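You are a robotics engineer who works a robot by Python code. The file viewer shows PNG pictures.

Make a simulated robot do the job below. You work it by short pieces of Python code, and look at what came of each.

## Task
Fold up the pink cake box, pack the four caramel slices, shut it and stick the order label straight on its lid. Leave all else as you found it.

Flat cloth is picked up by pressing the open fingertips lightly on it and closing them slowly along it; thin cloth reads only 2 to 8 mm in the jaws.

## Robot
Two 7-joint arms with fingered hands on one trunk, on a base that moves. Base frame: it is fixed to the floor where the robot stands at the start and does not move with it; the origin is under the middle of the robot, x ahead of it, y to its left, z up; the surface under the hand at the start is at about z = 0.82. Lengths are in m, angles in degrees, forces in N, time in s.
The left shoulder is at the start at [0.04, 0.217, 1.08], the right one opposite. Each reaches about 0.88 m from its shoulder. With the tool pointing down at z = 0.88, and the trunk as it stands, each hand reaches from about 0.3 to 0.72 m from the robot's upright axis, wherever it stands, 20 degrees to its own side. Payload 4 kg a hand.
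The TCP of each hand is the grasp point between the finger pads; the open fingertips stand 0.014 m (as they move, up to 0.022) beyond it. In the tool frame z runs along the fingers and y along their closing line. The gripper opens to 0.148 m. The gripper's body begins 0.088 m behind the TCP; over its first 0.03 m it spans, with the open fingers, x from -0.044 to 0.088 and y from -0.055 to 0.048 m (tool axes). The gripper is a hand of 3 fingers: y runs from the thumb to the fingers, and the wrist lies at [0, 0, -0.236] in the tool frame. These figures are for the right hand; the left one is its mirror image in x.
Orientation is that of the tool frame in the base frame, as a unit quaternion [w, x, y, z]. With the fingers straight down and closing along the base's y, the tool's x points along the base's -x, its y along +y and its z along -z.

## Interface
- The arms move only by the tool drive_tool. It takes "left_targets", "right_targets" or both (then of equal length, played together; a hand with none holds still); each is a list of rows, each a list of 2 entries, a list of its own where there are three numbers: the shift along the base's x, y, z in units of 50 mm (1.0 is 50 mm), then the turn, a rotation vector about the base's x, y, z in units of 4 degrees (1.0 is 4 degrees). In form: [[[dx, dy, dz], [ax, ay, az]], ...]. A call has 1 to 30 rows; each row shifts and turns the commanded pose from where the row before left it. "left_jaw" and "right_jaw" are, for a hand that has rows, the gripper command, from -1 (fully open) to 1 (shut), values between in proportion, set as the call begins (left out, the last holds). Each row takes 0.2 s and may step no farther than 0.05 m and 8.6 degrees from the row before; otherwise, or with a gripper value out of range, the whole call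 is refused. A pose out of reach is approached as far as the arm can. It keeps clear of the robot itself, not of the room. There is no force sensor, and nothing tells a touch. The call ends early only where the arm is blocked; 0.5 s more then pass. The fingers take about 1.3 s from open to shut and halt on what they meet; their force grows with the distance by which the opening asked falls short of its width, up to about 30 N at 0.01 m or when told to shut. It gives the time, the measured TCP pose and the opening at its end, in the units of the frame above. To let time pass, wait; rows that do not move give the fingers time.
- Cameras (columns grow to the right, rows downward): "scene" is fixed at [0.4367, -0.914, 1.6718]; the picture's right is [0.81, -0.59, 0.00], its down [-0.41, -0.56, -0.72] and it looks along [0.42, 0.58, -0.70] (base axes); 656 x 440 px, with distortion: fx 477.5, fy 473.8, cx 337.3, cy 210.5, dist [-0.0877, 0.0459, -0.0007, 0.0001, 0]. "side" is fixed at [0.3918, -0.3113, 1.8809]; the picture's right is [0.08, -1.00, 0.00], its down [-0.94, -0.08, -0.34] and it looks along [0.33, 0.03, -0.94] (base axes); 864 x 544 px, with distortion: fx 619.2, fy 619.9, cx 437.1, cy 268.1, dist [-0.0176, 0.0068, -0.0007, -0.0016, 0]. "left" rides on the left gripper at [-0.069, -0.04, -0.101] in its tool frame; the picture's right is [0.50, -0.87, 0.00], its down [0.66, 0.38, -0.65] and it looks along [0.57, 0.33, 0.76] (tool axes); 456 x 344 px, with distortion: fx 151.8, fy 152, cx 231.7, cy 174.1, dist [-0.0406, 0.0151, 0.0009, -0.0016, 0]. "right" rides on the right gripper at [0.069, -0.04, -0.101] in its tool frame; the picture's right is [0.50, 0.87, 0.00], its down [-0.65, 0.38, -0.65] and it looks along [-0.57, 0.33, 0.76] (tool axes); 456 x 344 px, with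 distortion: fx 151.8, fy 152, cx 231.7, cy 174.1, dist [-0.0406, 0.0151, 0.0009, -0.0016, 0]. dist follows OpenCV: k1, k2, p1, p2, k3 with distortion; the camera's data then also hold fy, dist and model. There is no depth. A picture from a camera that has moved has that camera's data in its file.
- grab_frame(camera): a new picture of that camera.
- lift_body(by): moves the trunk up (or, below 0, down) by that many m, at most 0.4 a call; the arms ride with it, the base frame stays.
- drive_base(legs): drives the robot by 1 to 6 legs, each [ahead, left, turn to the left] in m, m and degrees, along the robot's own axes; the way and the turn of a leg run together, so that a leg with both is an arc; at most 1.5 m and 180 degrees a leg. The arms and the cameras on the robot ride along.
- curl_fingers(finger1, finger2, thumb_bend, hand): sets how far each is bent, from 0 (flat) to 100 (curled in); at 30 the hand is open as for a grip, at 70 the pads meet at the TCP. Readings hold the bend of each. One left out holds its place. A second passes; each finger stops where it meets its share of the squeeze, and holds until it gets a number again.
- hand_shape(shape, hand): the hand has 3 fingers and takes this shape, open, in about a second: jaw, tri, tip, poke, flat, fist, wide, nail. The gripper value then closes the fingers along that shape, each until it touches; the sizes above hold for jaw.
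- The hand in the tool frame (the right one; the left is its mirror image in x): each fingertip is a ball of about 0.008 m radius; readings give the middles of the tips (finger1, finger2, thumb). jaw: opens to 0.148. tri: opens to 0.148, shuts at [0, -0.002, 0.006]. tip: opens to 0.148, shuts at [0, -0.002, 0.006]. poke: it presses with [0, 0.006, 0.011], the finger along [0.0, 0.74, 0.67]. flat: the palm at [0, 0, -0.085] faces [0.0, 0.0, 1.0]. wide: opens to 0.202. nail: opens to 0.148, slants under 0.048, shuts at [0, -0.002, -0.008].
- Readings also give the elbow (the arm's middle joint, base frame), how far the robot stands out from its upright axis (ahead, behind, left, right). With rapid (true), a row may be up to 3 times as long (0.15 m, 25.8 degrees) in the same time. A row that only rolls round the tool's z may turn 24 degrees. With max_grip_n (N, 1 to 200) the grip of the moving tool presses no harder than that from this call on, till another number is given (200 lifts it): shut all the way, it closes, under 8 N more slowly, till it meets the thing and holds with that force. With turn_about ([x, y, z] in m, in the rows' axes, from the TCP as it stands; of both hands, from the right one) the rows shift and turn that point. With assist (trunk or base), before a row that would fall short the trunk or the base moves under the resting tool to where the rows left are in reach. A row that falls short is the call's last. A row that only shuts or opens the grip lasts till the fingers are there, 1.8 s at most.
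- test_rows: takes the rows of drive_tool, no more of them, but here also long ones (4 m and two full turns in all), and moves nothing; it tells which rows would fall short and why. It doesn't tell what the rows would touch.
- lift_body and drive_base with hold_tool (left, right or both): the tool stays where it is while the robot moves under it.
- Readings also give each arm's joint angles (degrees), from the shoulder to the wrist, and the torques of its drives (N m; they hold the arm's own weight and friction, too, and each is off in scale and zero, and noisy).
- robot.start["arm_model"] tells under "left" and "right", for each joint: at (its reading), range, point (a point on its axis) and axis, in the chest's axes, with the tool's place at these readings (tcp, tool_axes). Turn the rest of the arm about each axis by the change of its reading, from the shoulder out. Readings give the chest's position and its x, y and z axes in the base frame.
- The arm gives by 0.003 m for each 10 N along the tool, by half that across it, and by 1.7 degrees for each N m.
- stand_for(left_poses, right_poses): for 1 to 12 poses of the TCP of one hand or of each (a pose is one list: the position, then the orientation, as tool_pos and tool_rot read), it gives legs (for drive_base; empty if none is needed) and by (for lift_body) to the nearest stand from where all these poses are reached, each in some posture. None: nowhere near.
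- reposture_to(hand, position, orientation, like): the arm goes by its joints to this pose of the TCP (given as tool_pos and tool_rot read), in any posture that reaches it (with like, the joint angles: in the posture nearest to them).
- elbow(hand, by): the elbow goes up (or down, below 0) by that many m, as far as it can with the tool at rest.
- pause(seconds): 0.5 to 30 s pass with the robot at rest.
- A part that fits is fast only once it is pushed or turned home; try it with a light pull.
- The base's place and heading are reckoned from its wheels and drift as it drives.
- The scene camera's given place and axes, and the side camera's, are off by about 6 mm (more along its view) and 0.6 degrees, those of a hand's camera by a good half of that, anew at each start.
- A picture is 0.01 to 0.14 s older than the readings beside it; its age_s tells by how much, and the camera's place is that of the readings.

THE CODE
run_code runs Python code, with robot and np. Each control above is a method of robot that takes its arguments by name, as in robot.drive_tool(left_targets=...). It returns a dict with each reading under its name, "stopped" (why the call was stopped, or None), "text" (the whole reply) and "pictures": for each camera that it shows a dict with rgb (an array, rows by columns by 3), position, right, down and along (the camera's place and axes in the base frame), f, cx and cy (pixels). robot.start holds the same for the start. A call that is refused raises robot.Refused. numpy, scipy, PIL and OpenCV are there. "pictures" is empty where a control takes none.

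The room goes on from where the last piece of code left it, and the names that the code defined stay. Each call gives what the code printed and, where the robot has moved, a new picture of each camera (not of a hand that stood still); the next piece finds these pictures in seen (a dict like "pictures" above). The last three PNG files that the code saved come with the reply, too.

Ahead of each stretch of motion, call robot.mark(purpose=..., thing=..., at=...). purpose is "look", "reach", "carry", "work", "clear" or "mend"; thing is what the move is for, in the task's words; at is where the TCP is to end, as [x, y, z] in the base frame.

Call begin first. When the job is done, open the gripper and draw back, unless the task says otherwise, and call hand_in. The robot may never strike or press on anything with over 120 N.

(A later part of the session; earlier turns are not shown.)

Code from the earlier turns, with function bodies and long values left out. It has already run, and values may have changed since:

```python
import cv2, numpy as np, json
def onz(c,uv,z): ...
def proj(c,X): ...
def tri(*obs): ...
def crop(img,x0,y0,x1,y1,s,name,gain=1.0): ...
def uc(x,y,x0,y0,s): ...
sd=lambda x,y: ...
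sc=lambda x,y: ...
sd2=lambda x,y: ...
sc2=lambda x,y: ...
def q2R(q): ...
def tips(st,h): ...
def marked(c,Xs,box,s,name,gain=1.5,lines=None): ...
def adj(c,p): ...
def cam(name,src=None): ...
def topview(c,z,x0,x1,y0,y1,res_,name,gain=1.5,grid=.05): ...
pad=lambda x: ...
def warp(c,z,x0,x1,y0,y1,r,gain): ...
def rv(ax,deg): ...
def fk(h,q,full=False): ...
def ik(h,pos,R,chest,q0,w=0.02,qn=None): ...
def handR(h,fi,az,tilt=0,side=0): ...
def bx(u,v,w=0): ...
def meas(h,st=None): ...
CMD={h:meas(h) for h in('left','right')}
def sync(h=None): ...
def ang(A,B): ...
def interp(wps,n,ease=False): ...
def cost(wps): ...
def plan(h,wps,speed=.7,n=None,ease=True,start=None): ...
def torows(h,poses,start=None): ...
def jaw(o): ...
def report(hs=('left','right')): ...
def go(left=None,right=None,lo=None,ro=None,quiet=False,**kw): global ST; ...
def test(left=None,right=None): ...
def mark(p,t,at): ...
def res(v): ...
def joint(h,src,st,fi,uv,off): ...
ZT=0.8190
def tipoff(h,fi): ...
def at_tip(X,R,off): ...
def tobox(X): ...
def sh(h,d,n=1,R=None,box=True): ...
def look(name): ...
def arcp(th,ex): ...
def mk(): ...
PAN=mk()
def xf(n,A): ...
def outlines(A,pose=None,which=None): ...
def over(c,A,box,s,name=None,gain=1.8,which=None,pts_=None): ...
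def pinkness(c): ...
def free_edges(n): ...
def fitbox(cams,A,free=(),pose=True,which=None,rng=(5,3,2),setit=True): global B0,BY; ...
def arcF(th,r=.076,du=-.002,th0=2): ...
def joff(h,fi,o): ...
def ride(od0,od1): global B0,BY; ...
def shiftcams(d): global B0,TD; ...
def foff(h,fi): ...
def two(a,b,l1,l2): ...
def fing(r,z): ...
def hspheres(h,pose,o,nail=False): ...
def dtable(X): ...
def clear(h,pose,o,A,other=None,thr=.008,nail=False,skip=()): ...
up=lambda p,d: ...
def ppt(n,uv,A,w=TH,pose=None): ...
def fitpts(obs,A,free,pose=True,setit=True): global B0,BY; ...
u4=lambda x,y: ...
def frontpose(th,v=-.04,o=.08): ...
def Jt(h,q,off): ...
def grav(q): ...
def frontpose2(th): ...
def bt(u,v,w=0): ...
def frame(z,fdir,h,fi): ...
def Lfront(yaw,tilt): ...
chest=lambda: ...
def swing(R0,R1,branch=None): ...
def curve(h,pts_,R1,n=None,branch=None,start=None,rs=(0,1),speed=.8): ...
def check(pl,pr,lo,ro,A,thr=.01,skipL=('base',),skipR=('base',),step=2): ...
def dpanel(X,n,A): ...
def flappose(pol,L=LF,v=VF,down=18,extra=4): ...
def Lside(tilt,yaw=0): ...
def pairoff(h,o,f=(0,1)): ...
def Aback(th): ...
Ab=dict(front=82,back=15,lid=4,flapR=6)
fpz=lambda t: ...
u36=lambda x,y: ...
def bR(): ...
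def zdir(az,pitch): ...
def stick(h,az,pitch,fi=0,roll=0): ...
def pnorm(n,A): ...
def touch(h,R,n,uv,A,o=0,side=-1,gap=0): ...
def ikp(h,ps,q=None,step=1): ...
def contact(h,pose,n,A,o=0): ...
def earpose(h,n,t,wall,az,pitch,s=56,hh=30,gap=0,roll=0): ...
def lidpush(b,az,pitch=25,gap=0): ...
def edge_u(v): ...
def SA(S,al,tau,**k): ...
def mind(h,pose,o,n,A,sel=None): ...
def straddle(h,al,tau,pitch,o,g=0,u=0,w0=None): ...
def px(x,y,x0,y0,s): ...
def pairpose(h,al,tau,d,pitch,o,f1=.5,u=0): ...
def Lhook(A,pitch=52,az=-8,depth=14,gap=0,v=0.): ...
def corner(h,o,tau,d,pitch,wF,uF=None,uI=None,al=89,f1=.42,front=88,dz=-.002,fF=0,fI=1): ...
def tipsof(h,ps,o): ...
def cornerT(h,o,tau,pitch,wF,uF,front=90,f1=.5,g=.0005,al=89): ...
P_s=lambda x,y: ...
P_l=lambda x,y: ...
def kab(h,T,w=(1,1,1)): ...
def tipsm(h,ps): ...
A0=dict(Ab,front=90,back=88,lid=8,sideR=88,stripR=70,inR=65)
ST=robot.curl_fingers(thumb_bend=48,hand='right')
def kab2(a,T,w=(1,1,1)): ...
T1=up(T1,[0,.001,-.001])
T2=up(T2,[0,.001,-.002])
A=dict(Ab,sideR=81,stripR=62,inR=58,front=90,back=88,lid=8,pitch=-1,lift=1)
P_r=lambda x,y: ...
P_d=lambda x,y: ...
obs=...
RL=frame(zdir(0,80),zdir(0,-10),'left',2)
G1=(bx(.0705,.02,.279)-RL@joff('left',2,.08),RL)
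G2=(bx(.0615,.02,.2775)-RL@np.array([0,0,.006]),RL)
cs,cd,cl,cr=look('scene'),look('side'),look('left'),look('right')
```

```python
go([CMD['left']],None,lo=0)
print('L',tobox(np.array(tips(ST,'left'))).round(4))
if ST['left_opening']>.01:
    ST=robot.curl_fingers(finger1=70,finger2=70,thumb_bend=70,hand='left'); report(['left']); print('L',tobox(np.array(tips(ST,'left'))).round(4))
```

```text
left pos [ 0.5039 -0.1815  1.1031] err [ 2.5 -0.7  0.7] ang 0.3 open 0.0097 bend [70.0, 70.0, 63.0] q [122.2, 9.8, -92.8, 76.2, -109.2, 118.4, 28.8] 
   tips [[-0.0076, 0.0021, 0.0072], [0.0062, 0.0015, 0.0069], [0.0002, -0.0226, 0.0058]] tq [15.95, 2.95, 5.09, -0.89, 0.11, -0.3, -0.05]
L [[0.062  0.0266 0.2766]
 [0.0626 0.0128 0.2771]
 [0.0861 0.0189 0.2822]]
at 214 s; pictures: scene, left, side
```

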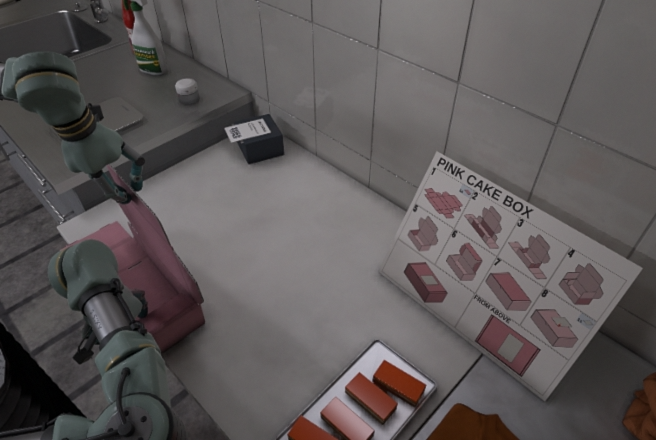

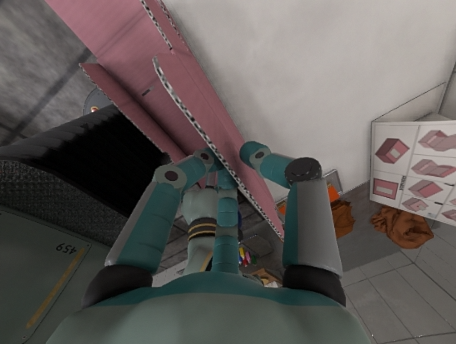

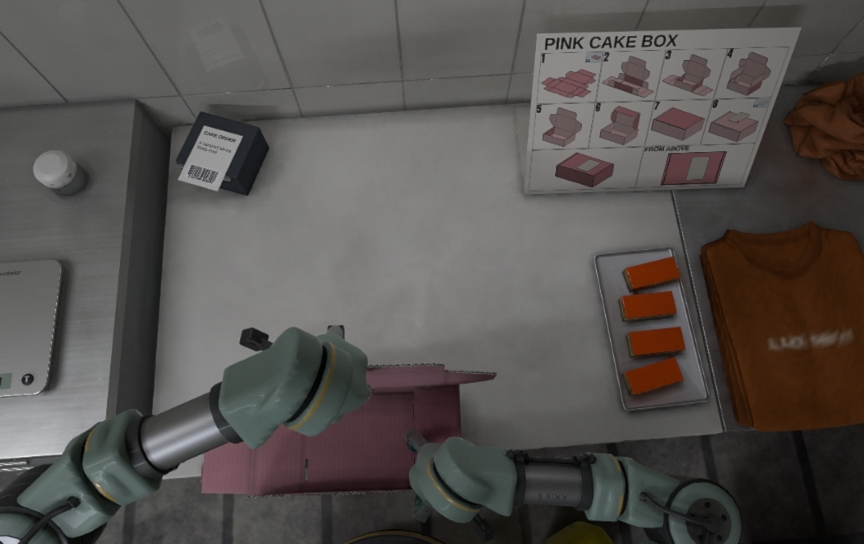

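```python
go(plan('left',[up(CMD['left'],[-.012,0,0])],n=6),None)
cs,cd,cl,cr=look('scene'),look('side'),look('left'),look('right')
print('R',tobox(np.array(tips(ST,'right'))).round(4),'\nL',tobox(np.array(tips(ST,'left'))).round(4))
A.update(lid=5,back=89,pitch=0,lift=0,front=91,sideR=81,stripR=62,inR=62)
over(cr,A,(100,0,456,280),4,'a.png',gain=2.2); over(cs,A,(30,130,250,400),5,'b.png'); over(cd,A,(180,340,540,540),4,'c.png')
```

```text
left pos [ 0.4921 -0.182   1.1029] err [2.6 0.1 0.5] ang 0.3 open 0.0023 bend [71.0, 71.0, 67.0] q [122.4, 10.7, -92.0, 79.3, -109.0, 118.5, 31.2] 
   tips [[-0.0045, 0.0011, 0.0065], [0.0044, 0.0013, 0.0058], [0.0, -0.0118, 0.0055]] tq [15.88, 3.16, 5.38, -0.47, 0.18, -0.13, -0.03]
R [[-0.0869 -0.0746  0.0571]
 [-0.0124 -0.0648  0.0612]
 [-0.0471 -0.1417  0.05  ]] 
L [[0.0511 0.0243 0.2773]
 [0.0508 0.0154 0.278 ]
 [0.0636 0.0199 0.2805]]
at 215 s; pictures: scene, left, side, a.png, b.png, c.png
```

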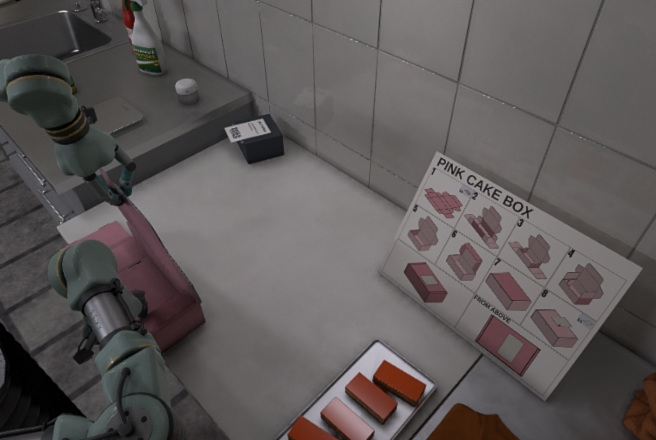

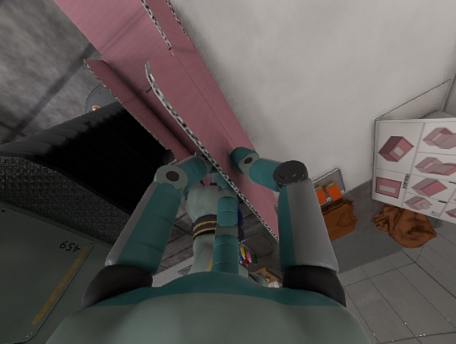

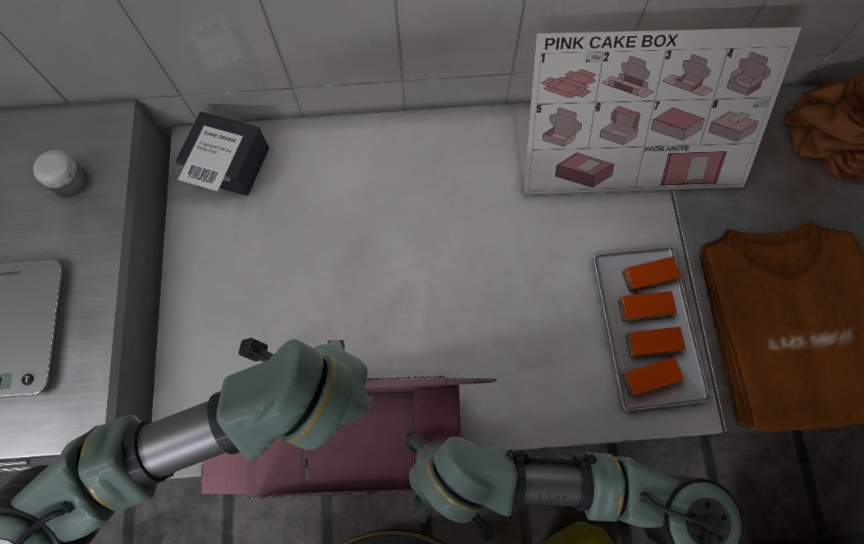

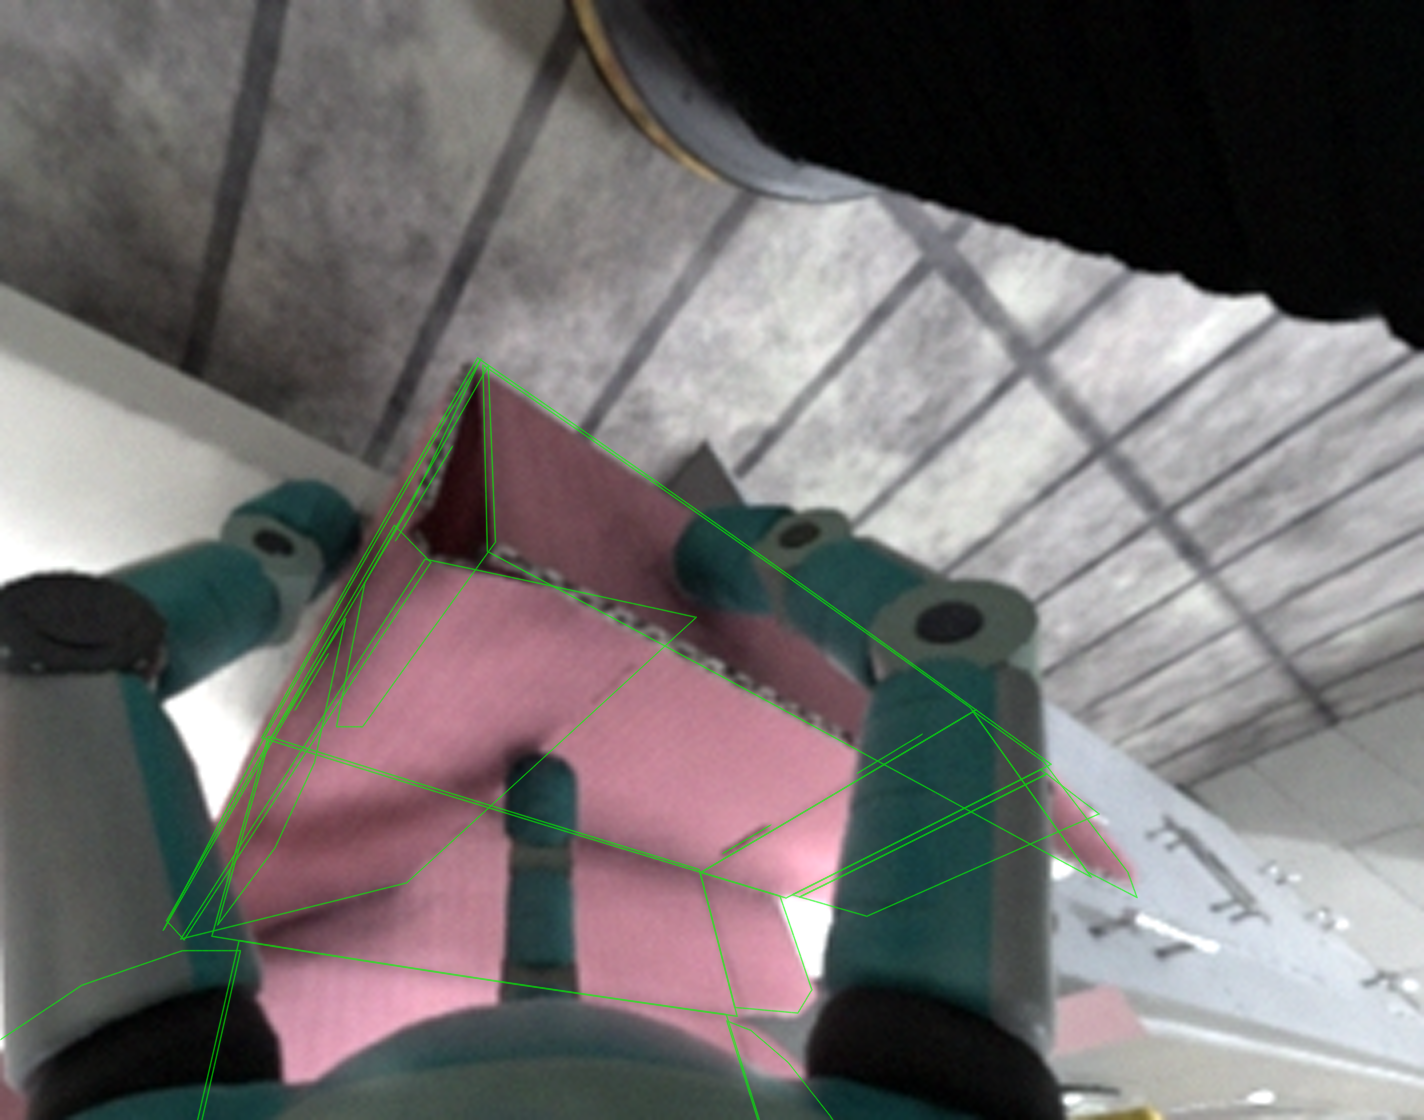

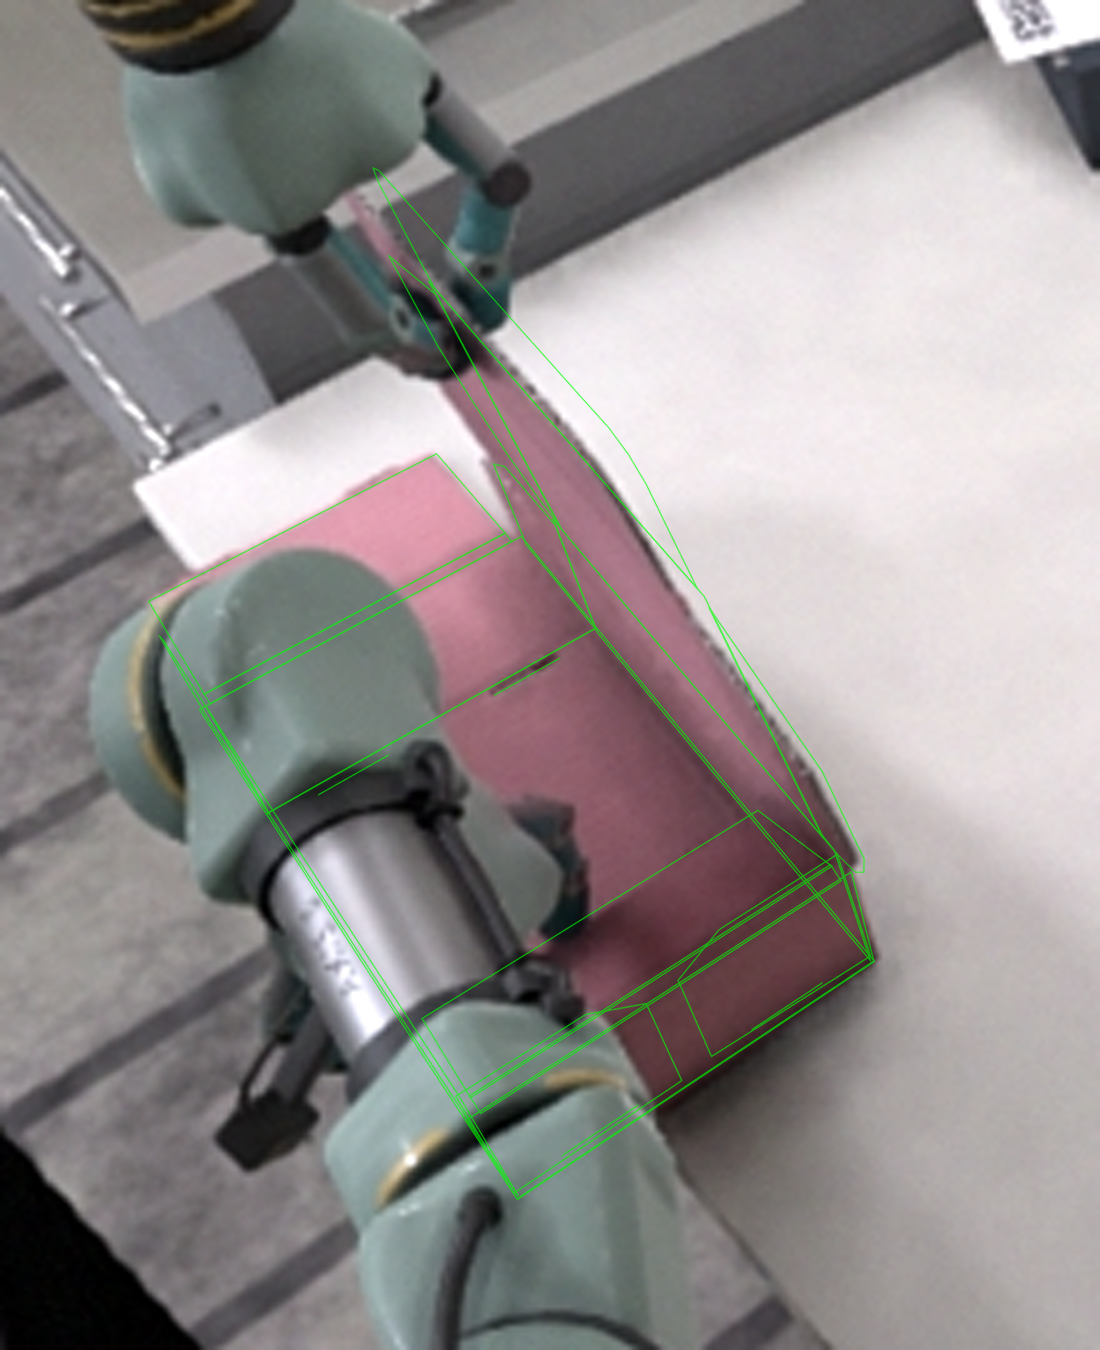

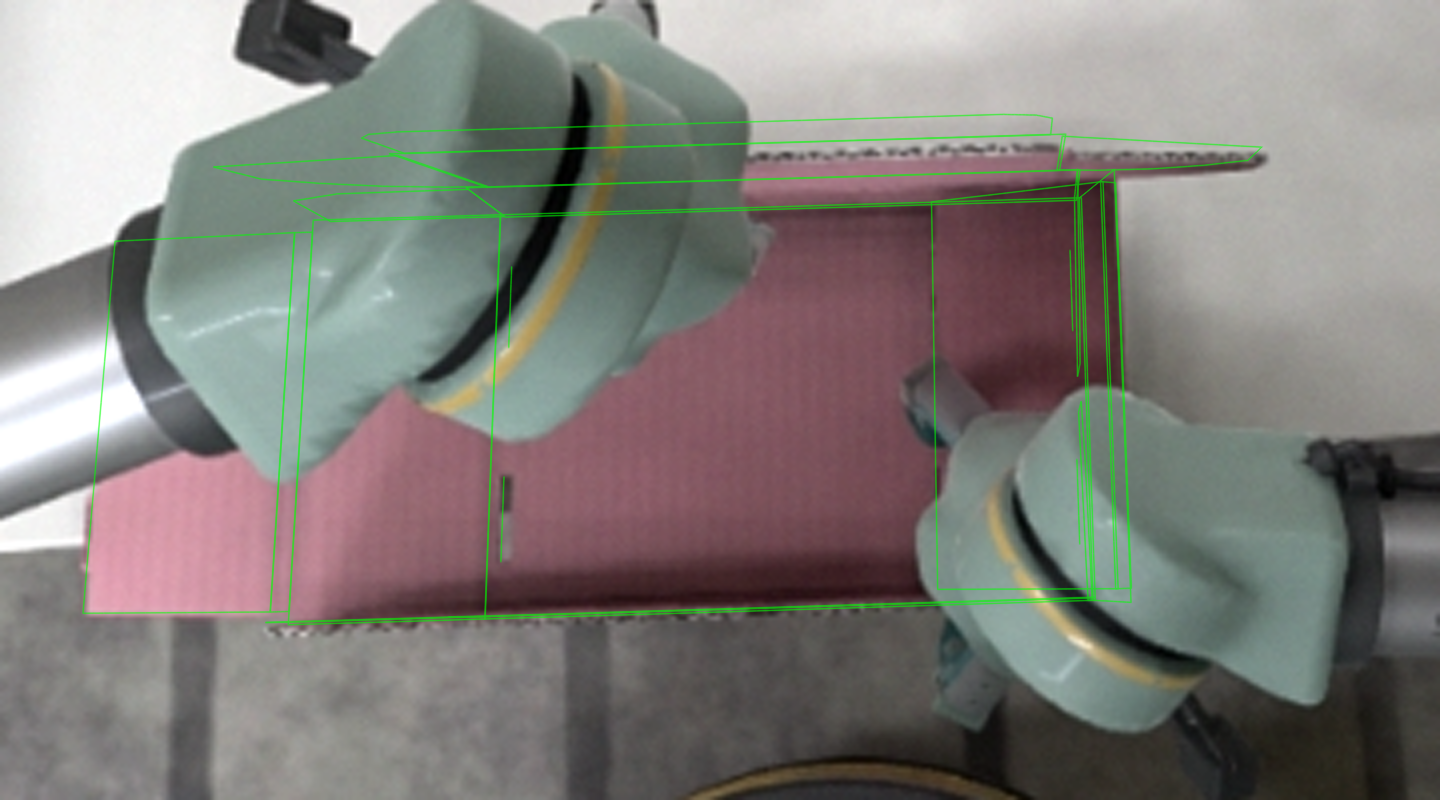

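```python
def rot_about(ps,X,axis,a): Rr=rv(axis,a); return (X+Rr@(ps[0]-X),Rr@ps[1])
T3=up(rot_about(CMD['right'],bx(0,-.122,.001),bR()[:,0],-9),[0,.003,.003]); print(tipsm('right',T3),clear('right',T3,.07,A,(CMD['left'],0),thr=.02,skip=tuple(PAN)))
mark('work','pink cake box right side wall',T3[0])
go(None,plan('right',[T3],n=4))
cs,cd,cl,cr=look('scene'),look('side'),look('left'),look('right')
print('R',tobox(np.array(tips(ST,'right'))).round(4),'\nL',tobox(np.array(tips(ST,'left'))).round(4))
A.update(sideR=90,lid=8)
over(cr,A,(100,0,456,280),4,'a.png',gain=2.2); over(cd,A,(180,340,540,540),4,'c.png')
```

```text
[[-0.0869, -0.0651, 0.0508], [-0.0123, -0.0545, 0.0529], [-0.0468, -0.1323, 0.0545]] 
right pos [ 0.4029 -0.297   0.8779] err [ 0.3 -0.6  0.5] ang 0.7 open 0.0615 bend [53.0, 48.0, 49.0] q [95.0, 29.1, -89.3, 120.9, -124.9, 113.1, 138.0] 
   tips [[0.0331, 0.0228, 0.0046], [-0.0408, 0.0255, 0.0064], [-0.0002, -0.0458, 0.0061]] tq [12.95, -0.6, 4.24, -0.19, -0.04, -0.26, -0.01]
R [[-0.0852 -0.0645  0.0519]
 [-0.0117 -0.0557  0.0534]
 [-0.0463 -0.1301  0.0546]] 
L [[0.0488 0.0258 0.2776]
 [0.0496 0.0158 0.2774]
 [0.0621 0.0196 0.28  ]]
at 217 s; pictures: scene, right, side, a.png, c.png
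```

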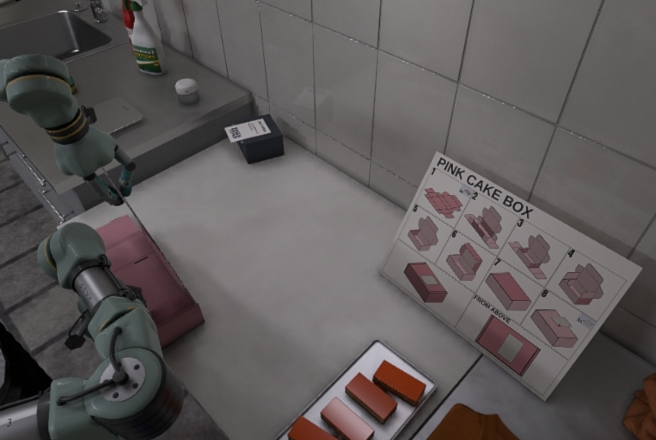

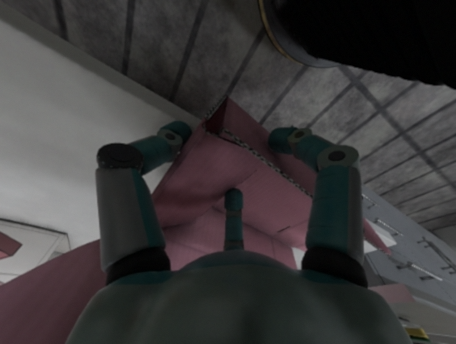

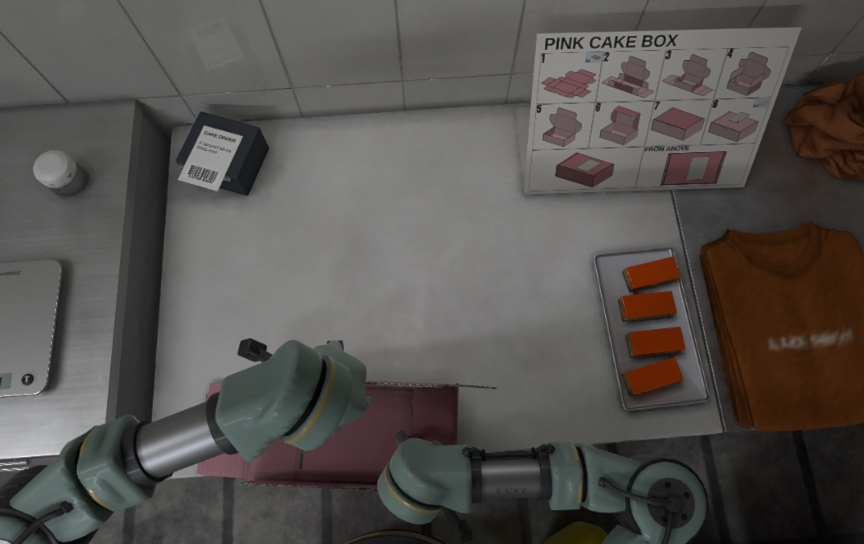

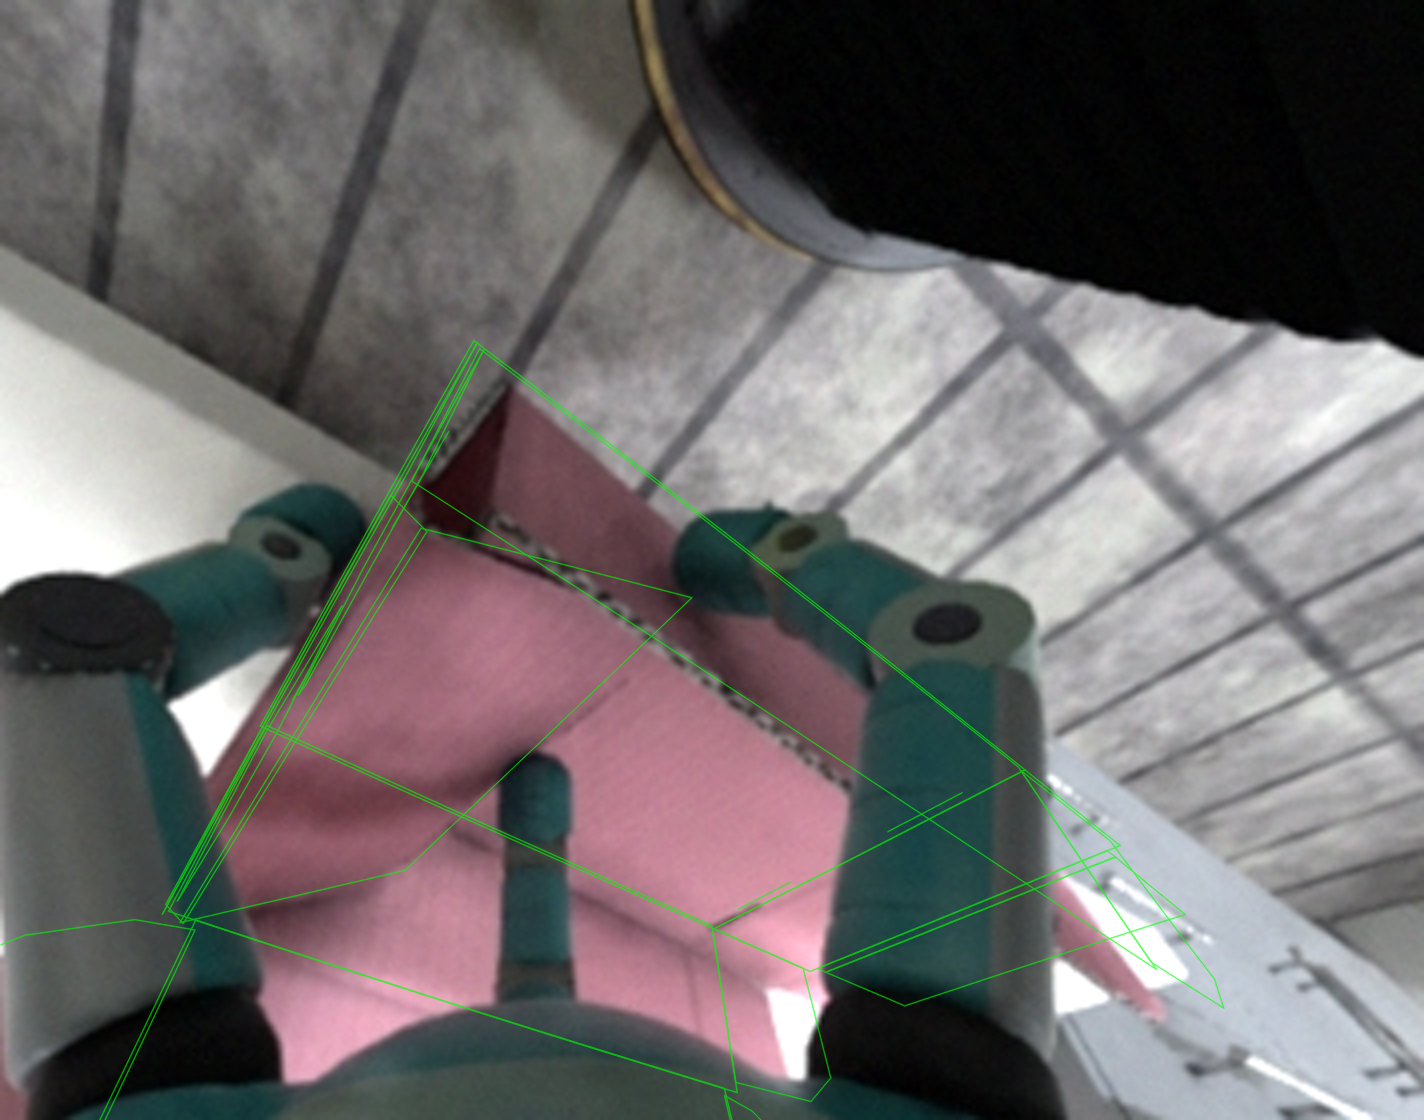

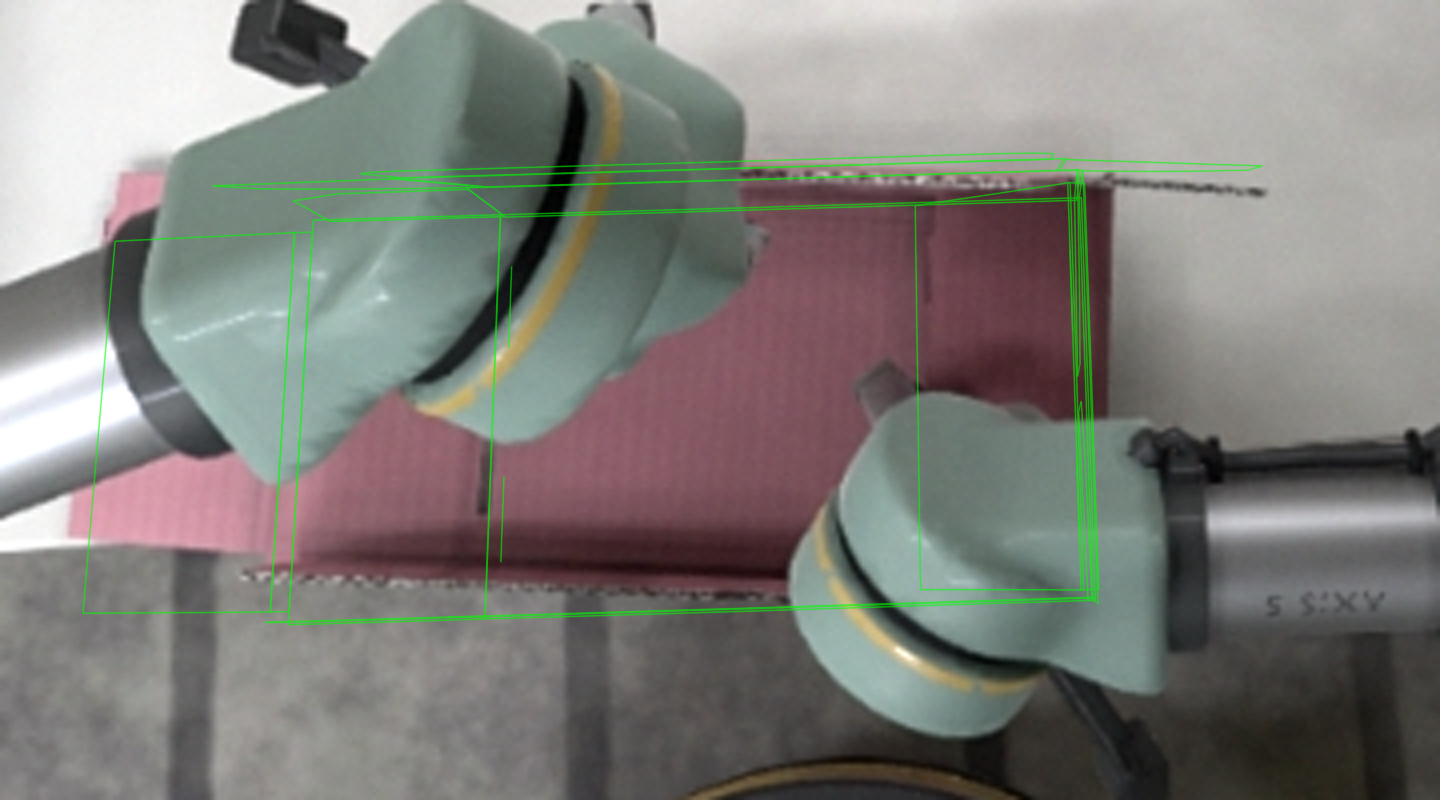

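```python
import inspect
cs=look('side'); cc=look('scene'); cr=look('right'); cl=look('left')
from PIL import Image
def sv(c,name,s=2,box=None,gain=1.3):
    im=c['rgb'] if isinstance(c,dict) else c.rgb
    if box: im=im[box[1]:box[3],box[0]:box[2]]
    im=np.clip(im.astype(float)*gain,0,255).astype(np.uint8)
    Image.fromarray(im).resize((int(im.shape[1]*s),int(im.shape[0]*s)),Image.LANCZOS).save(name)
print(type(cs), cs.keys() if isinstance(cs,dict) else '')
sv(cs,'a.png',2.2,(130,130,700,544))
sv(cc,'b.png',3,(0,60,400,360))
sv(cr,'c.png',2.5)
```

```text
<class 'dict'> dict_keys(['position', 'right', 'down', 'along', 'f', 'cx', 'cy', 'fy', 'dist', 'model', 'age_s', 'rgb'])
at 217 s; pictures: a.png, b.png, c.png
```

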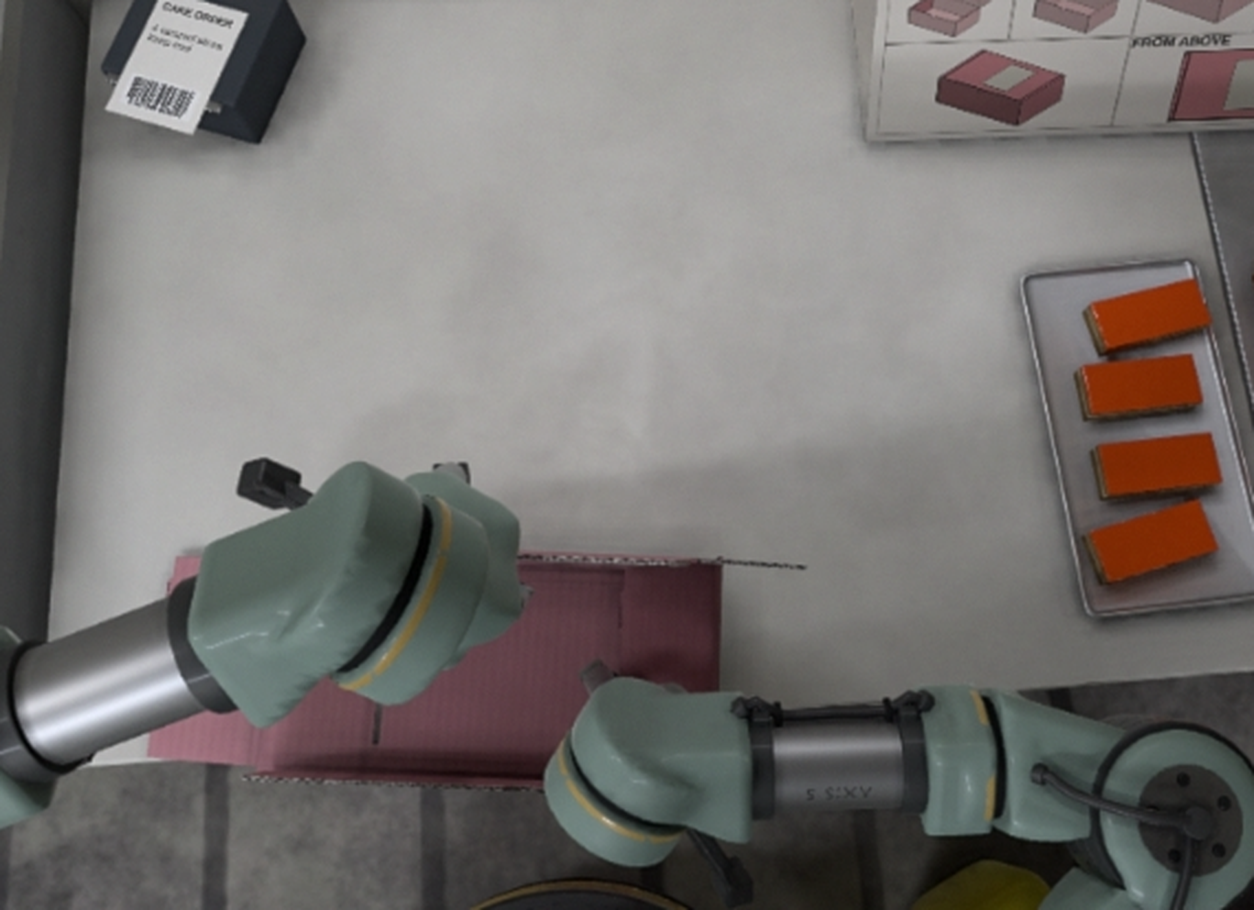

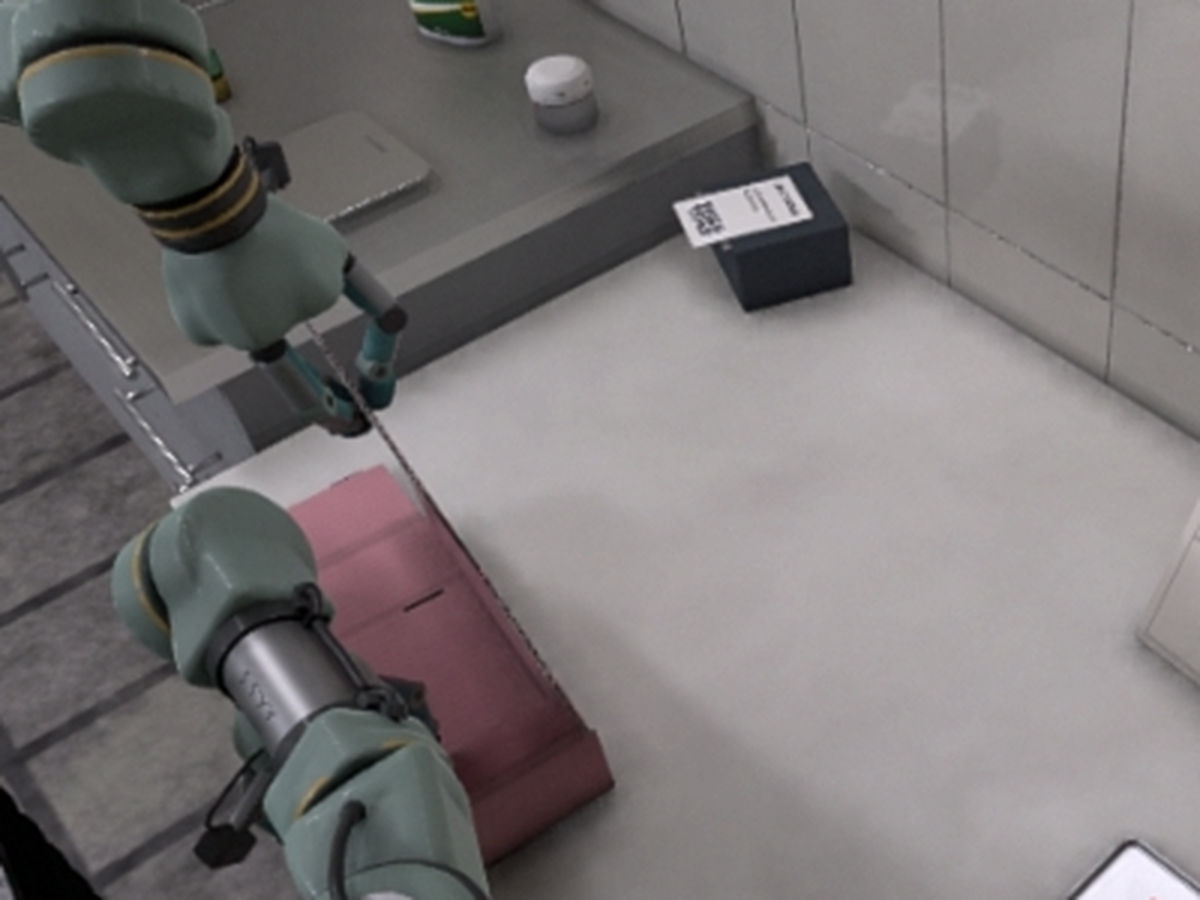

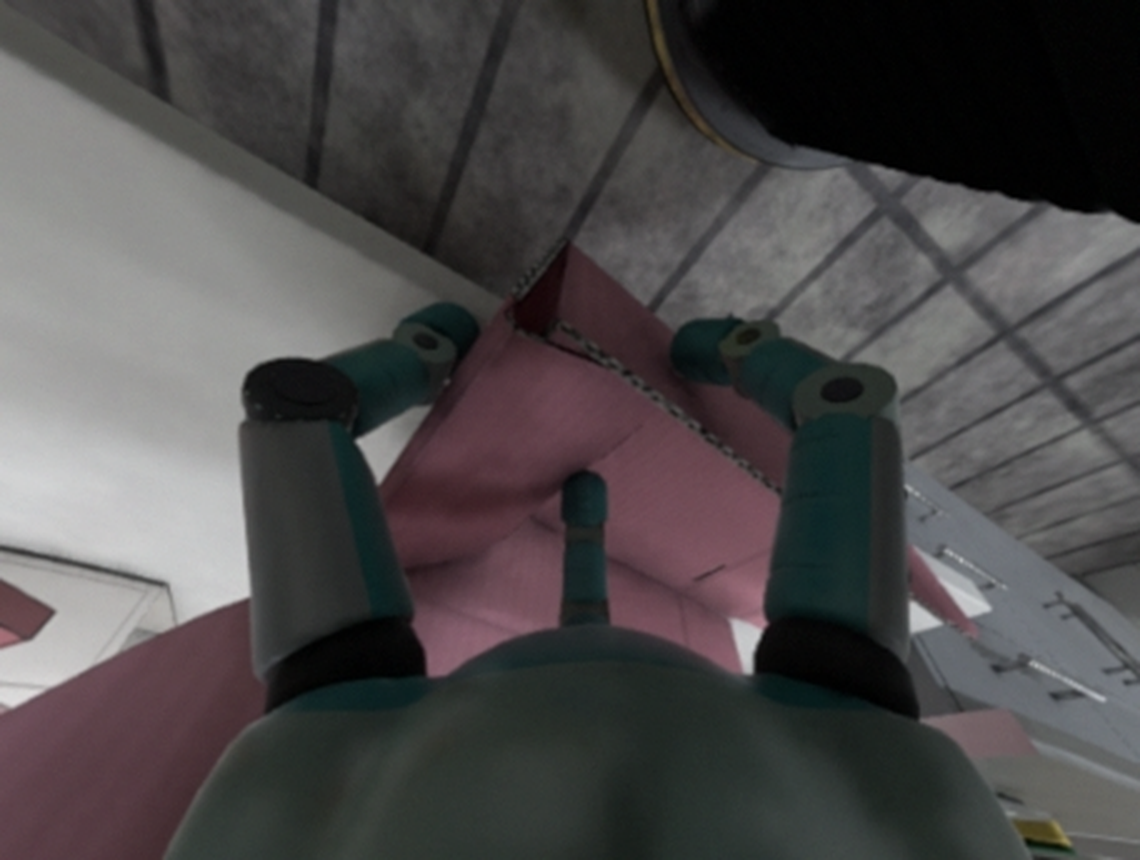

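```python
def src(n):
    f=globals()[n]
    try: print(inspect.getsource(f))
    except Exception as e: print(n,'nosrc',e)
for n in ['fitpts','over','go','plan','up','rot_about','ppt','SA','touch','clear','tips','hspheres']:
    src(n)
sv(cl,'c.png',2.5)
print(PAN)
```

```text
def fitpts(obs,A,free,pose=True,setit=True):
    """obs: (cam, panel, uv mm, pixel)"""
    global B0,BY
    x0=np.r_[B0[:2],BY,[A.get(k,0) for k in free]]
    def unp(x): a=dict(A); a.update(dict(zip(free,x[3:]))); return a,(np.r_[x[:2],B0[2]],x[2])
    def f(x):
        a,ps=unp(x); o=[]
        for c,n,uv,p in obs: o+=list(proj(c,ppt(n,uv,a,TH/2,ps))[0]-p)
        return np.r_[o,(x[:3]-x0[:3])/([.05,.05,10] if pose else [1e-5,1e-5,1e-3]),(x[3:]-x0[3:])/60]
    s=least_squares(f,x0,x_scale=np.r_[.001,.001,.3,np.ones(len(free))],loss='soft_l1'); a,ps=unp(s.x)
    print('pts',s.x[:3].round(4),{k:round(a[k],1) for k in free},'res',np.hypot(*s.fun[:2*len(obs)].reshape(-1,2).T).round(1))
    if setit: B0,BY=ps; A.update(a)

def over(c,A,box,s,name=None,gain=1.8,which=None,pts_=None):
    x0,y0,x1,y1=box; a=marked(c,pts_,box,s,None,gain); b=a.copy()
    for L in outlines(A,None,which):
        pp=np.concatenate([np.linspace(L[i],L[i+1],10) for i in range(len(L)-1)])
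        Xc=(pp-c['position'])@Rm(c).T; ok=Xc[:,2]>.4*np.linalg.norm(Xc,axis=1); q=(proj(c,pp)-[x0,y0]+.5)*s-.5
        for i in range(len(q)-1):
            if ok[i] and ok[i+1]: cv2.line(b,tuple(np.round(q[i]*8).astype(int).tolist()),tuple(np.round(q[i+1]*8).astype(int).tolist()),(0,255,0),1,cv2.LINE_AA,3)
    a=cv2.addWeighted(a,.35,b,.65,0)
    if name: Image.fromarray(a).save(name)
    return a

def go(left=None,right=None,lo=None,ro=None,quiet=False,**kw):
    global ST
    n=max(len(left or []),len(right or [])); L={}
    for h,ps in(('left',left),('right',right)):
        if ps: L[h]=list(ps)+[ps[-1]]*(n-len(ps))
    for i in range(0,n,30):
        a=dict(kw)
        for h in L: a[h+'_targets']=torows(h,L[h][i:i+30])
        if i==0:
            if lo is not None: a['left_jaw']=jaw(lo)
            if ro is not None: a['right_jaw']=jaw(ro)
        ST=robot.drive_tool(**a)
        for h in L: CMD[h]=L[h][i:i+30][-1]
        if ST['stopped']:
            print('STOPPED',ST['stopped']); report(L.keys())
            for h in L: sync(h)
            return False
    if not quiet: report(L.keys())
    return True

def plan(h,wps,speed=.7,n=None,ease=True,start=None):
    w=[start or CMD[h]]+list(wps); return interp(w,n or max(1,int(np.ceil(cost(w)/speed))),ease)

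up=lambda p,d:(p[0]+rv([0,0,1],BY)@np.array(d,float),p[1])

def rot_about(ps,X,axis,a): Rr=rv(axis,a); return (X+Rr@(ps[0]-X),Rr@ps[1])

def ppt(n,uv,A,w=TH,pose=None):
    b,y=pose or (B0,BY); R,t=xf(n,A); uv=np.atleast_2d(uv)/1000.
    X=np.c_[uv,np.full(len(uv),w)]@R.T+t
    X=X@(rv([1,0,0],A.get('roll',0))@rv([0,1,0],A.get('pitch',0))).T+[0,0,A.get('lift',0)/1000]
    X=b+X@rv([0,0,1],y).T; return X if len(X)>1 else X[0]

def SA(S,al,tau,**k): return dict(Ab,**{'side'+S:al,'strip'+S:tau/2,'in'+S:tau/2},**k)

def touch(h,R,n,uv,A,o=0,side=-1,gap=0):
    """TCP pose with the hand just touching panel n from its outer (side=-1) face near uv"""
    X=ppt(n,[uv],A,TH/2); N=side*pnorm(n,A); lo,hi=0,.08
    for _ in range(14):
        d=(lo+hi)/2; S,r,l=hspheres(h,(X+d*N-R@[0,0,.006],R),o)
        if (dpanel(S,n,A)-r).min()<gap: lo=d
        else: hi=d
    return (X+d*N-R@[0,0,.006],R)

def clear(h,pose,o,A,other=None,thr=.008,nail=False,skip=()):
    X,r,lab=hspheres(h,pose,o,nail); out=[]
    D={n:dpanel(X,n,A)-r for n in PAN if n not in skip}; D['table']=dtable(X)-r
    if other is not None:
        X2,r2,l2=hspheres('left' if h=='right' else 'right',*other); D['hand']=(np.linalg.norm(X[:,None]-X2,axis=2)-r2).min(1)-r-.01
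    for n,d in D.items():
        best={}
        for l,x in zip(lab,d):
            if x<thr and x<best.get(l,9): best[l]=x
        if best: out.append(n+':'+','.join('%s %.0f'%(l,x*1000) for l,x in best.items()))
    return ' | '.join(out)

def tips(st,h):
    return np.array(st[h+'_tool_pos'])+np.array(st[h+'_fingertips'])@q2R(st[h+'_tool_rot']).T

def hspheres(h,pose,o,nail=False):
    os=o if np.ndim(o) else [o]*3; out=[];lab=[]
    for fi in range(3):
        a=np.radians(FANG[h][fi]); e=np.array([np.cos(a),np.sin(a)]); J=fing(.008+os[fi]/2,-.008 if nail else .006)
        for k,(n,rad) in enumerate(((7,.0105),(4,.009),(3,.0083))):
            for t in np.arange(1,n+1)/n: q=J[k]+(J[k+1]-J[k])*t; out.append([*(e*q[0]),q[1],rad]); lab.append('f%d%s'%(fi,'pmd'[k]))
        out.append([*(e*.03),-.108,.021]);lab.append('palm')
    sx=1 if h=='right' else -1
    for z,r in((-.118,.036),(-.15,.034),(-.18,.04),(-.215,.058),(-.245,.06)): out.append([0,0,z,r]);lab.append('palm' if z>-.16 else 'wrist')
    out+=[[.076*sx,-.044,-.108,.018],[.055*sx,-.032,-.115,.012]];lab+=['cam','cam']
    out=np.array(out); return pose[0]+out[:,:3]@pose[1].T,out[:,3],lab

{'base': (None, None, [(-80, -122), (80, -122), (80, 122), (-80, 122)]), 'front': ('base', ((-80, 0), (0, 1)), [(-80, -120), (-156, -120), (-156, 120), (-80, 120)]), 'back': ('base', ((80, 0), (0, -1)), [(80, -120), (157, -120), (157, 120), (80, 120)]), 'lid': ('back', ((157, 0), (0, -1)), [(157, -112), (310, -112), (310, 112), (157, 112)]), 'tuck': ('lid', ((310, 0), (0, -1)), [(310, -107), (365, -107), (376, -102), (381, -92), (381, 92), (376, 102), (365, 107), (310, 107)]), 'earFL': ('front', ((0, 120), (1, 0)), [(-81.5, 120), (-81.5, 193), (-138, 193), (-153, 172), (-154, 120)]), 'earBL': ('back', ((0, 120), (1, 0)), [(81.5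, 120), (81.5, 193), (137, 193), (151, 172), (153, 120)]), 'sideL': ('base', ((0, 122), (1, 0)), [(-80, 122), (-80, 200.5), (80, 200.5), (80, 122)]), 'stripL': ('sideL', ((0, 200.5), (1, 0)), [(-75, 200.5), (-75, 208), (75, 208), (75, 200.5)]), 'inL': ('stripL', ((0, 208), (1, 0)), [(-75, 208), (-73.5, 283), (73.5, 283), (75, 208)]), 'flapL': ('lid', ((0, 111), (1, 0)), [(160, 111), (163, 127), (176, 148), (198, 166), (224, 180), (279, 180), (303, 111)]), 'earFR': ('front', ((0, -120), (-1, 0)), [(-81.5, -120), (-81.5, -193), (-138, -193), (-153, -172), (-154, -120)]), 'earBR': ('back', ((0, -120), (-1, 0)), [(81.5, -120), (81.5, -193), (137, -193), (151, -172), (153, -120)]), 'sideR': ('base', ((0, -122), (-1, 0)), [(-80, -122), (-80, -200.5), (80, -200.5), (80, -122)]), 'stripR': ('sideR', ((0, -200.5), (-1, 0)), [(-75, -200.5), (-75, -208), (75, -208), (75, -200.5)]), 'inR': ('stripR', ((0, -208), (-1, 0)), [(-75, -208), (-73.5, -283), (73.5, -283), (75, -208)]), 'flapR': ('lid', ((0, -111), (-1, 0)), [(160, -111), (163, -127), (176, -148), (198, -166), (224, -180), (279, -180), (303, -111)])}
at 217 s; pictures: c.png
```

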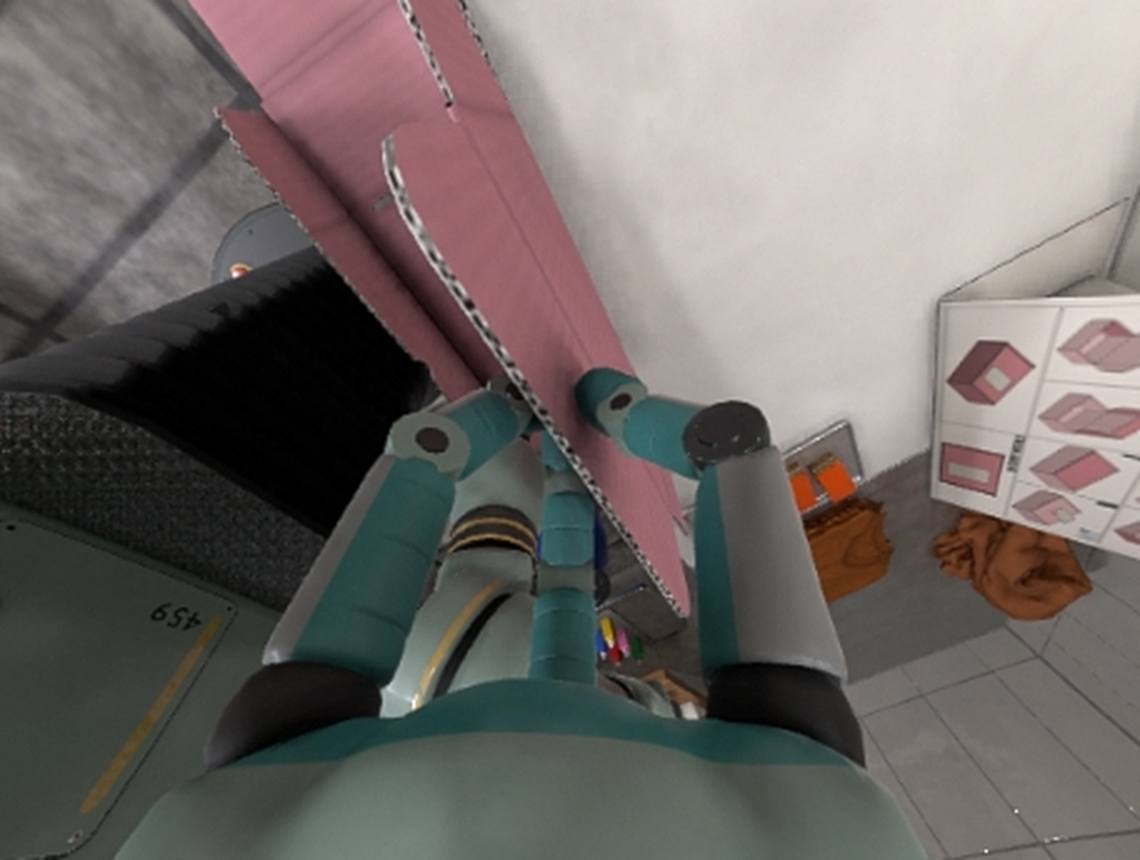

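```python
cs=look('side'); cc=look('scene'); cr=look('right'); cl=look('left')
A=dict(A); A.update(sideR=82,stripR=62,inR=62)
obs=[(cs,'inL',(73.5,283),(209.5,383)),(cs,'inL',(-73.5,283),(197,474)),(cs,'flapR',(279,-180),(496,387.5)),
(cr,'base',(-80,-122),(227,94.5)),(cr,'front',(-156,-120),(224,129)),
(cc,'sideR',(80,-122),px(612,785,0,60,3)),(cc,'sideR',(80,-200.5),px(596,733,0,60,3)),(cc,'inL',(73.5,283),px(383,465,0,60,3)),
(cs,'earFL',(-138,193),px(244,779,130,130,2.2))]
fitpts(obs,A,['front','sideR','lid','back'])
over(cs,A,(170,330,560,520),3.2,'a.png',1.5)
over(cc,A,(60,150,260,370),5,'b.png',1.5)
over(cr,A,(60,50,420,290),3.3,'c.png',1.8)
print(A); print(edge_u(-122),edge_u(122),edge_u(283))
```

```text
pts [ 0.4525 -0.2001  2.6664] {'front': np.float64(88.0), 'sideR': np.float64(81.6), 'lid': np.float64(1.7), 'back': np.float64(94.9)} res [0.1 1.6 2.7 0.9 1.7 1.  1.5 0.3 2.1]
{'front': np.float64(88.04021672424061), 'back': np.float64(94.93944157201354), 'lid': np.float64(1.6508572334454983), 'flapR': 3, 'tuck': 0, 'earBR': 91, 'earFR': 91, 'sideR': np.float64(81.55165898315367), 'stripR': 62, 'inR': 62, 'pitch': 0, 'lift': 0}
13.9415184467891 -14.028003468136527 -32.4833027644604
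at 217 s; pictures: a.png, b.png, c.png
```

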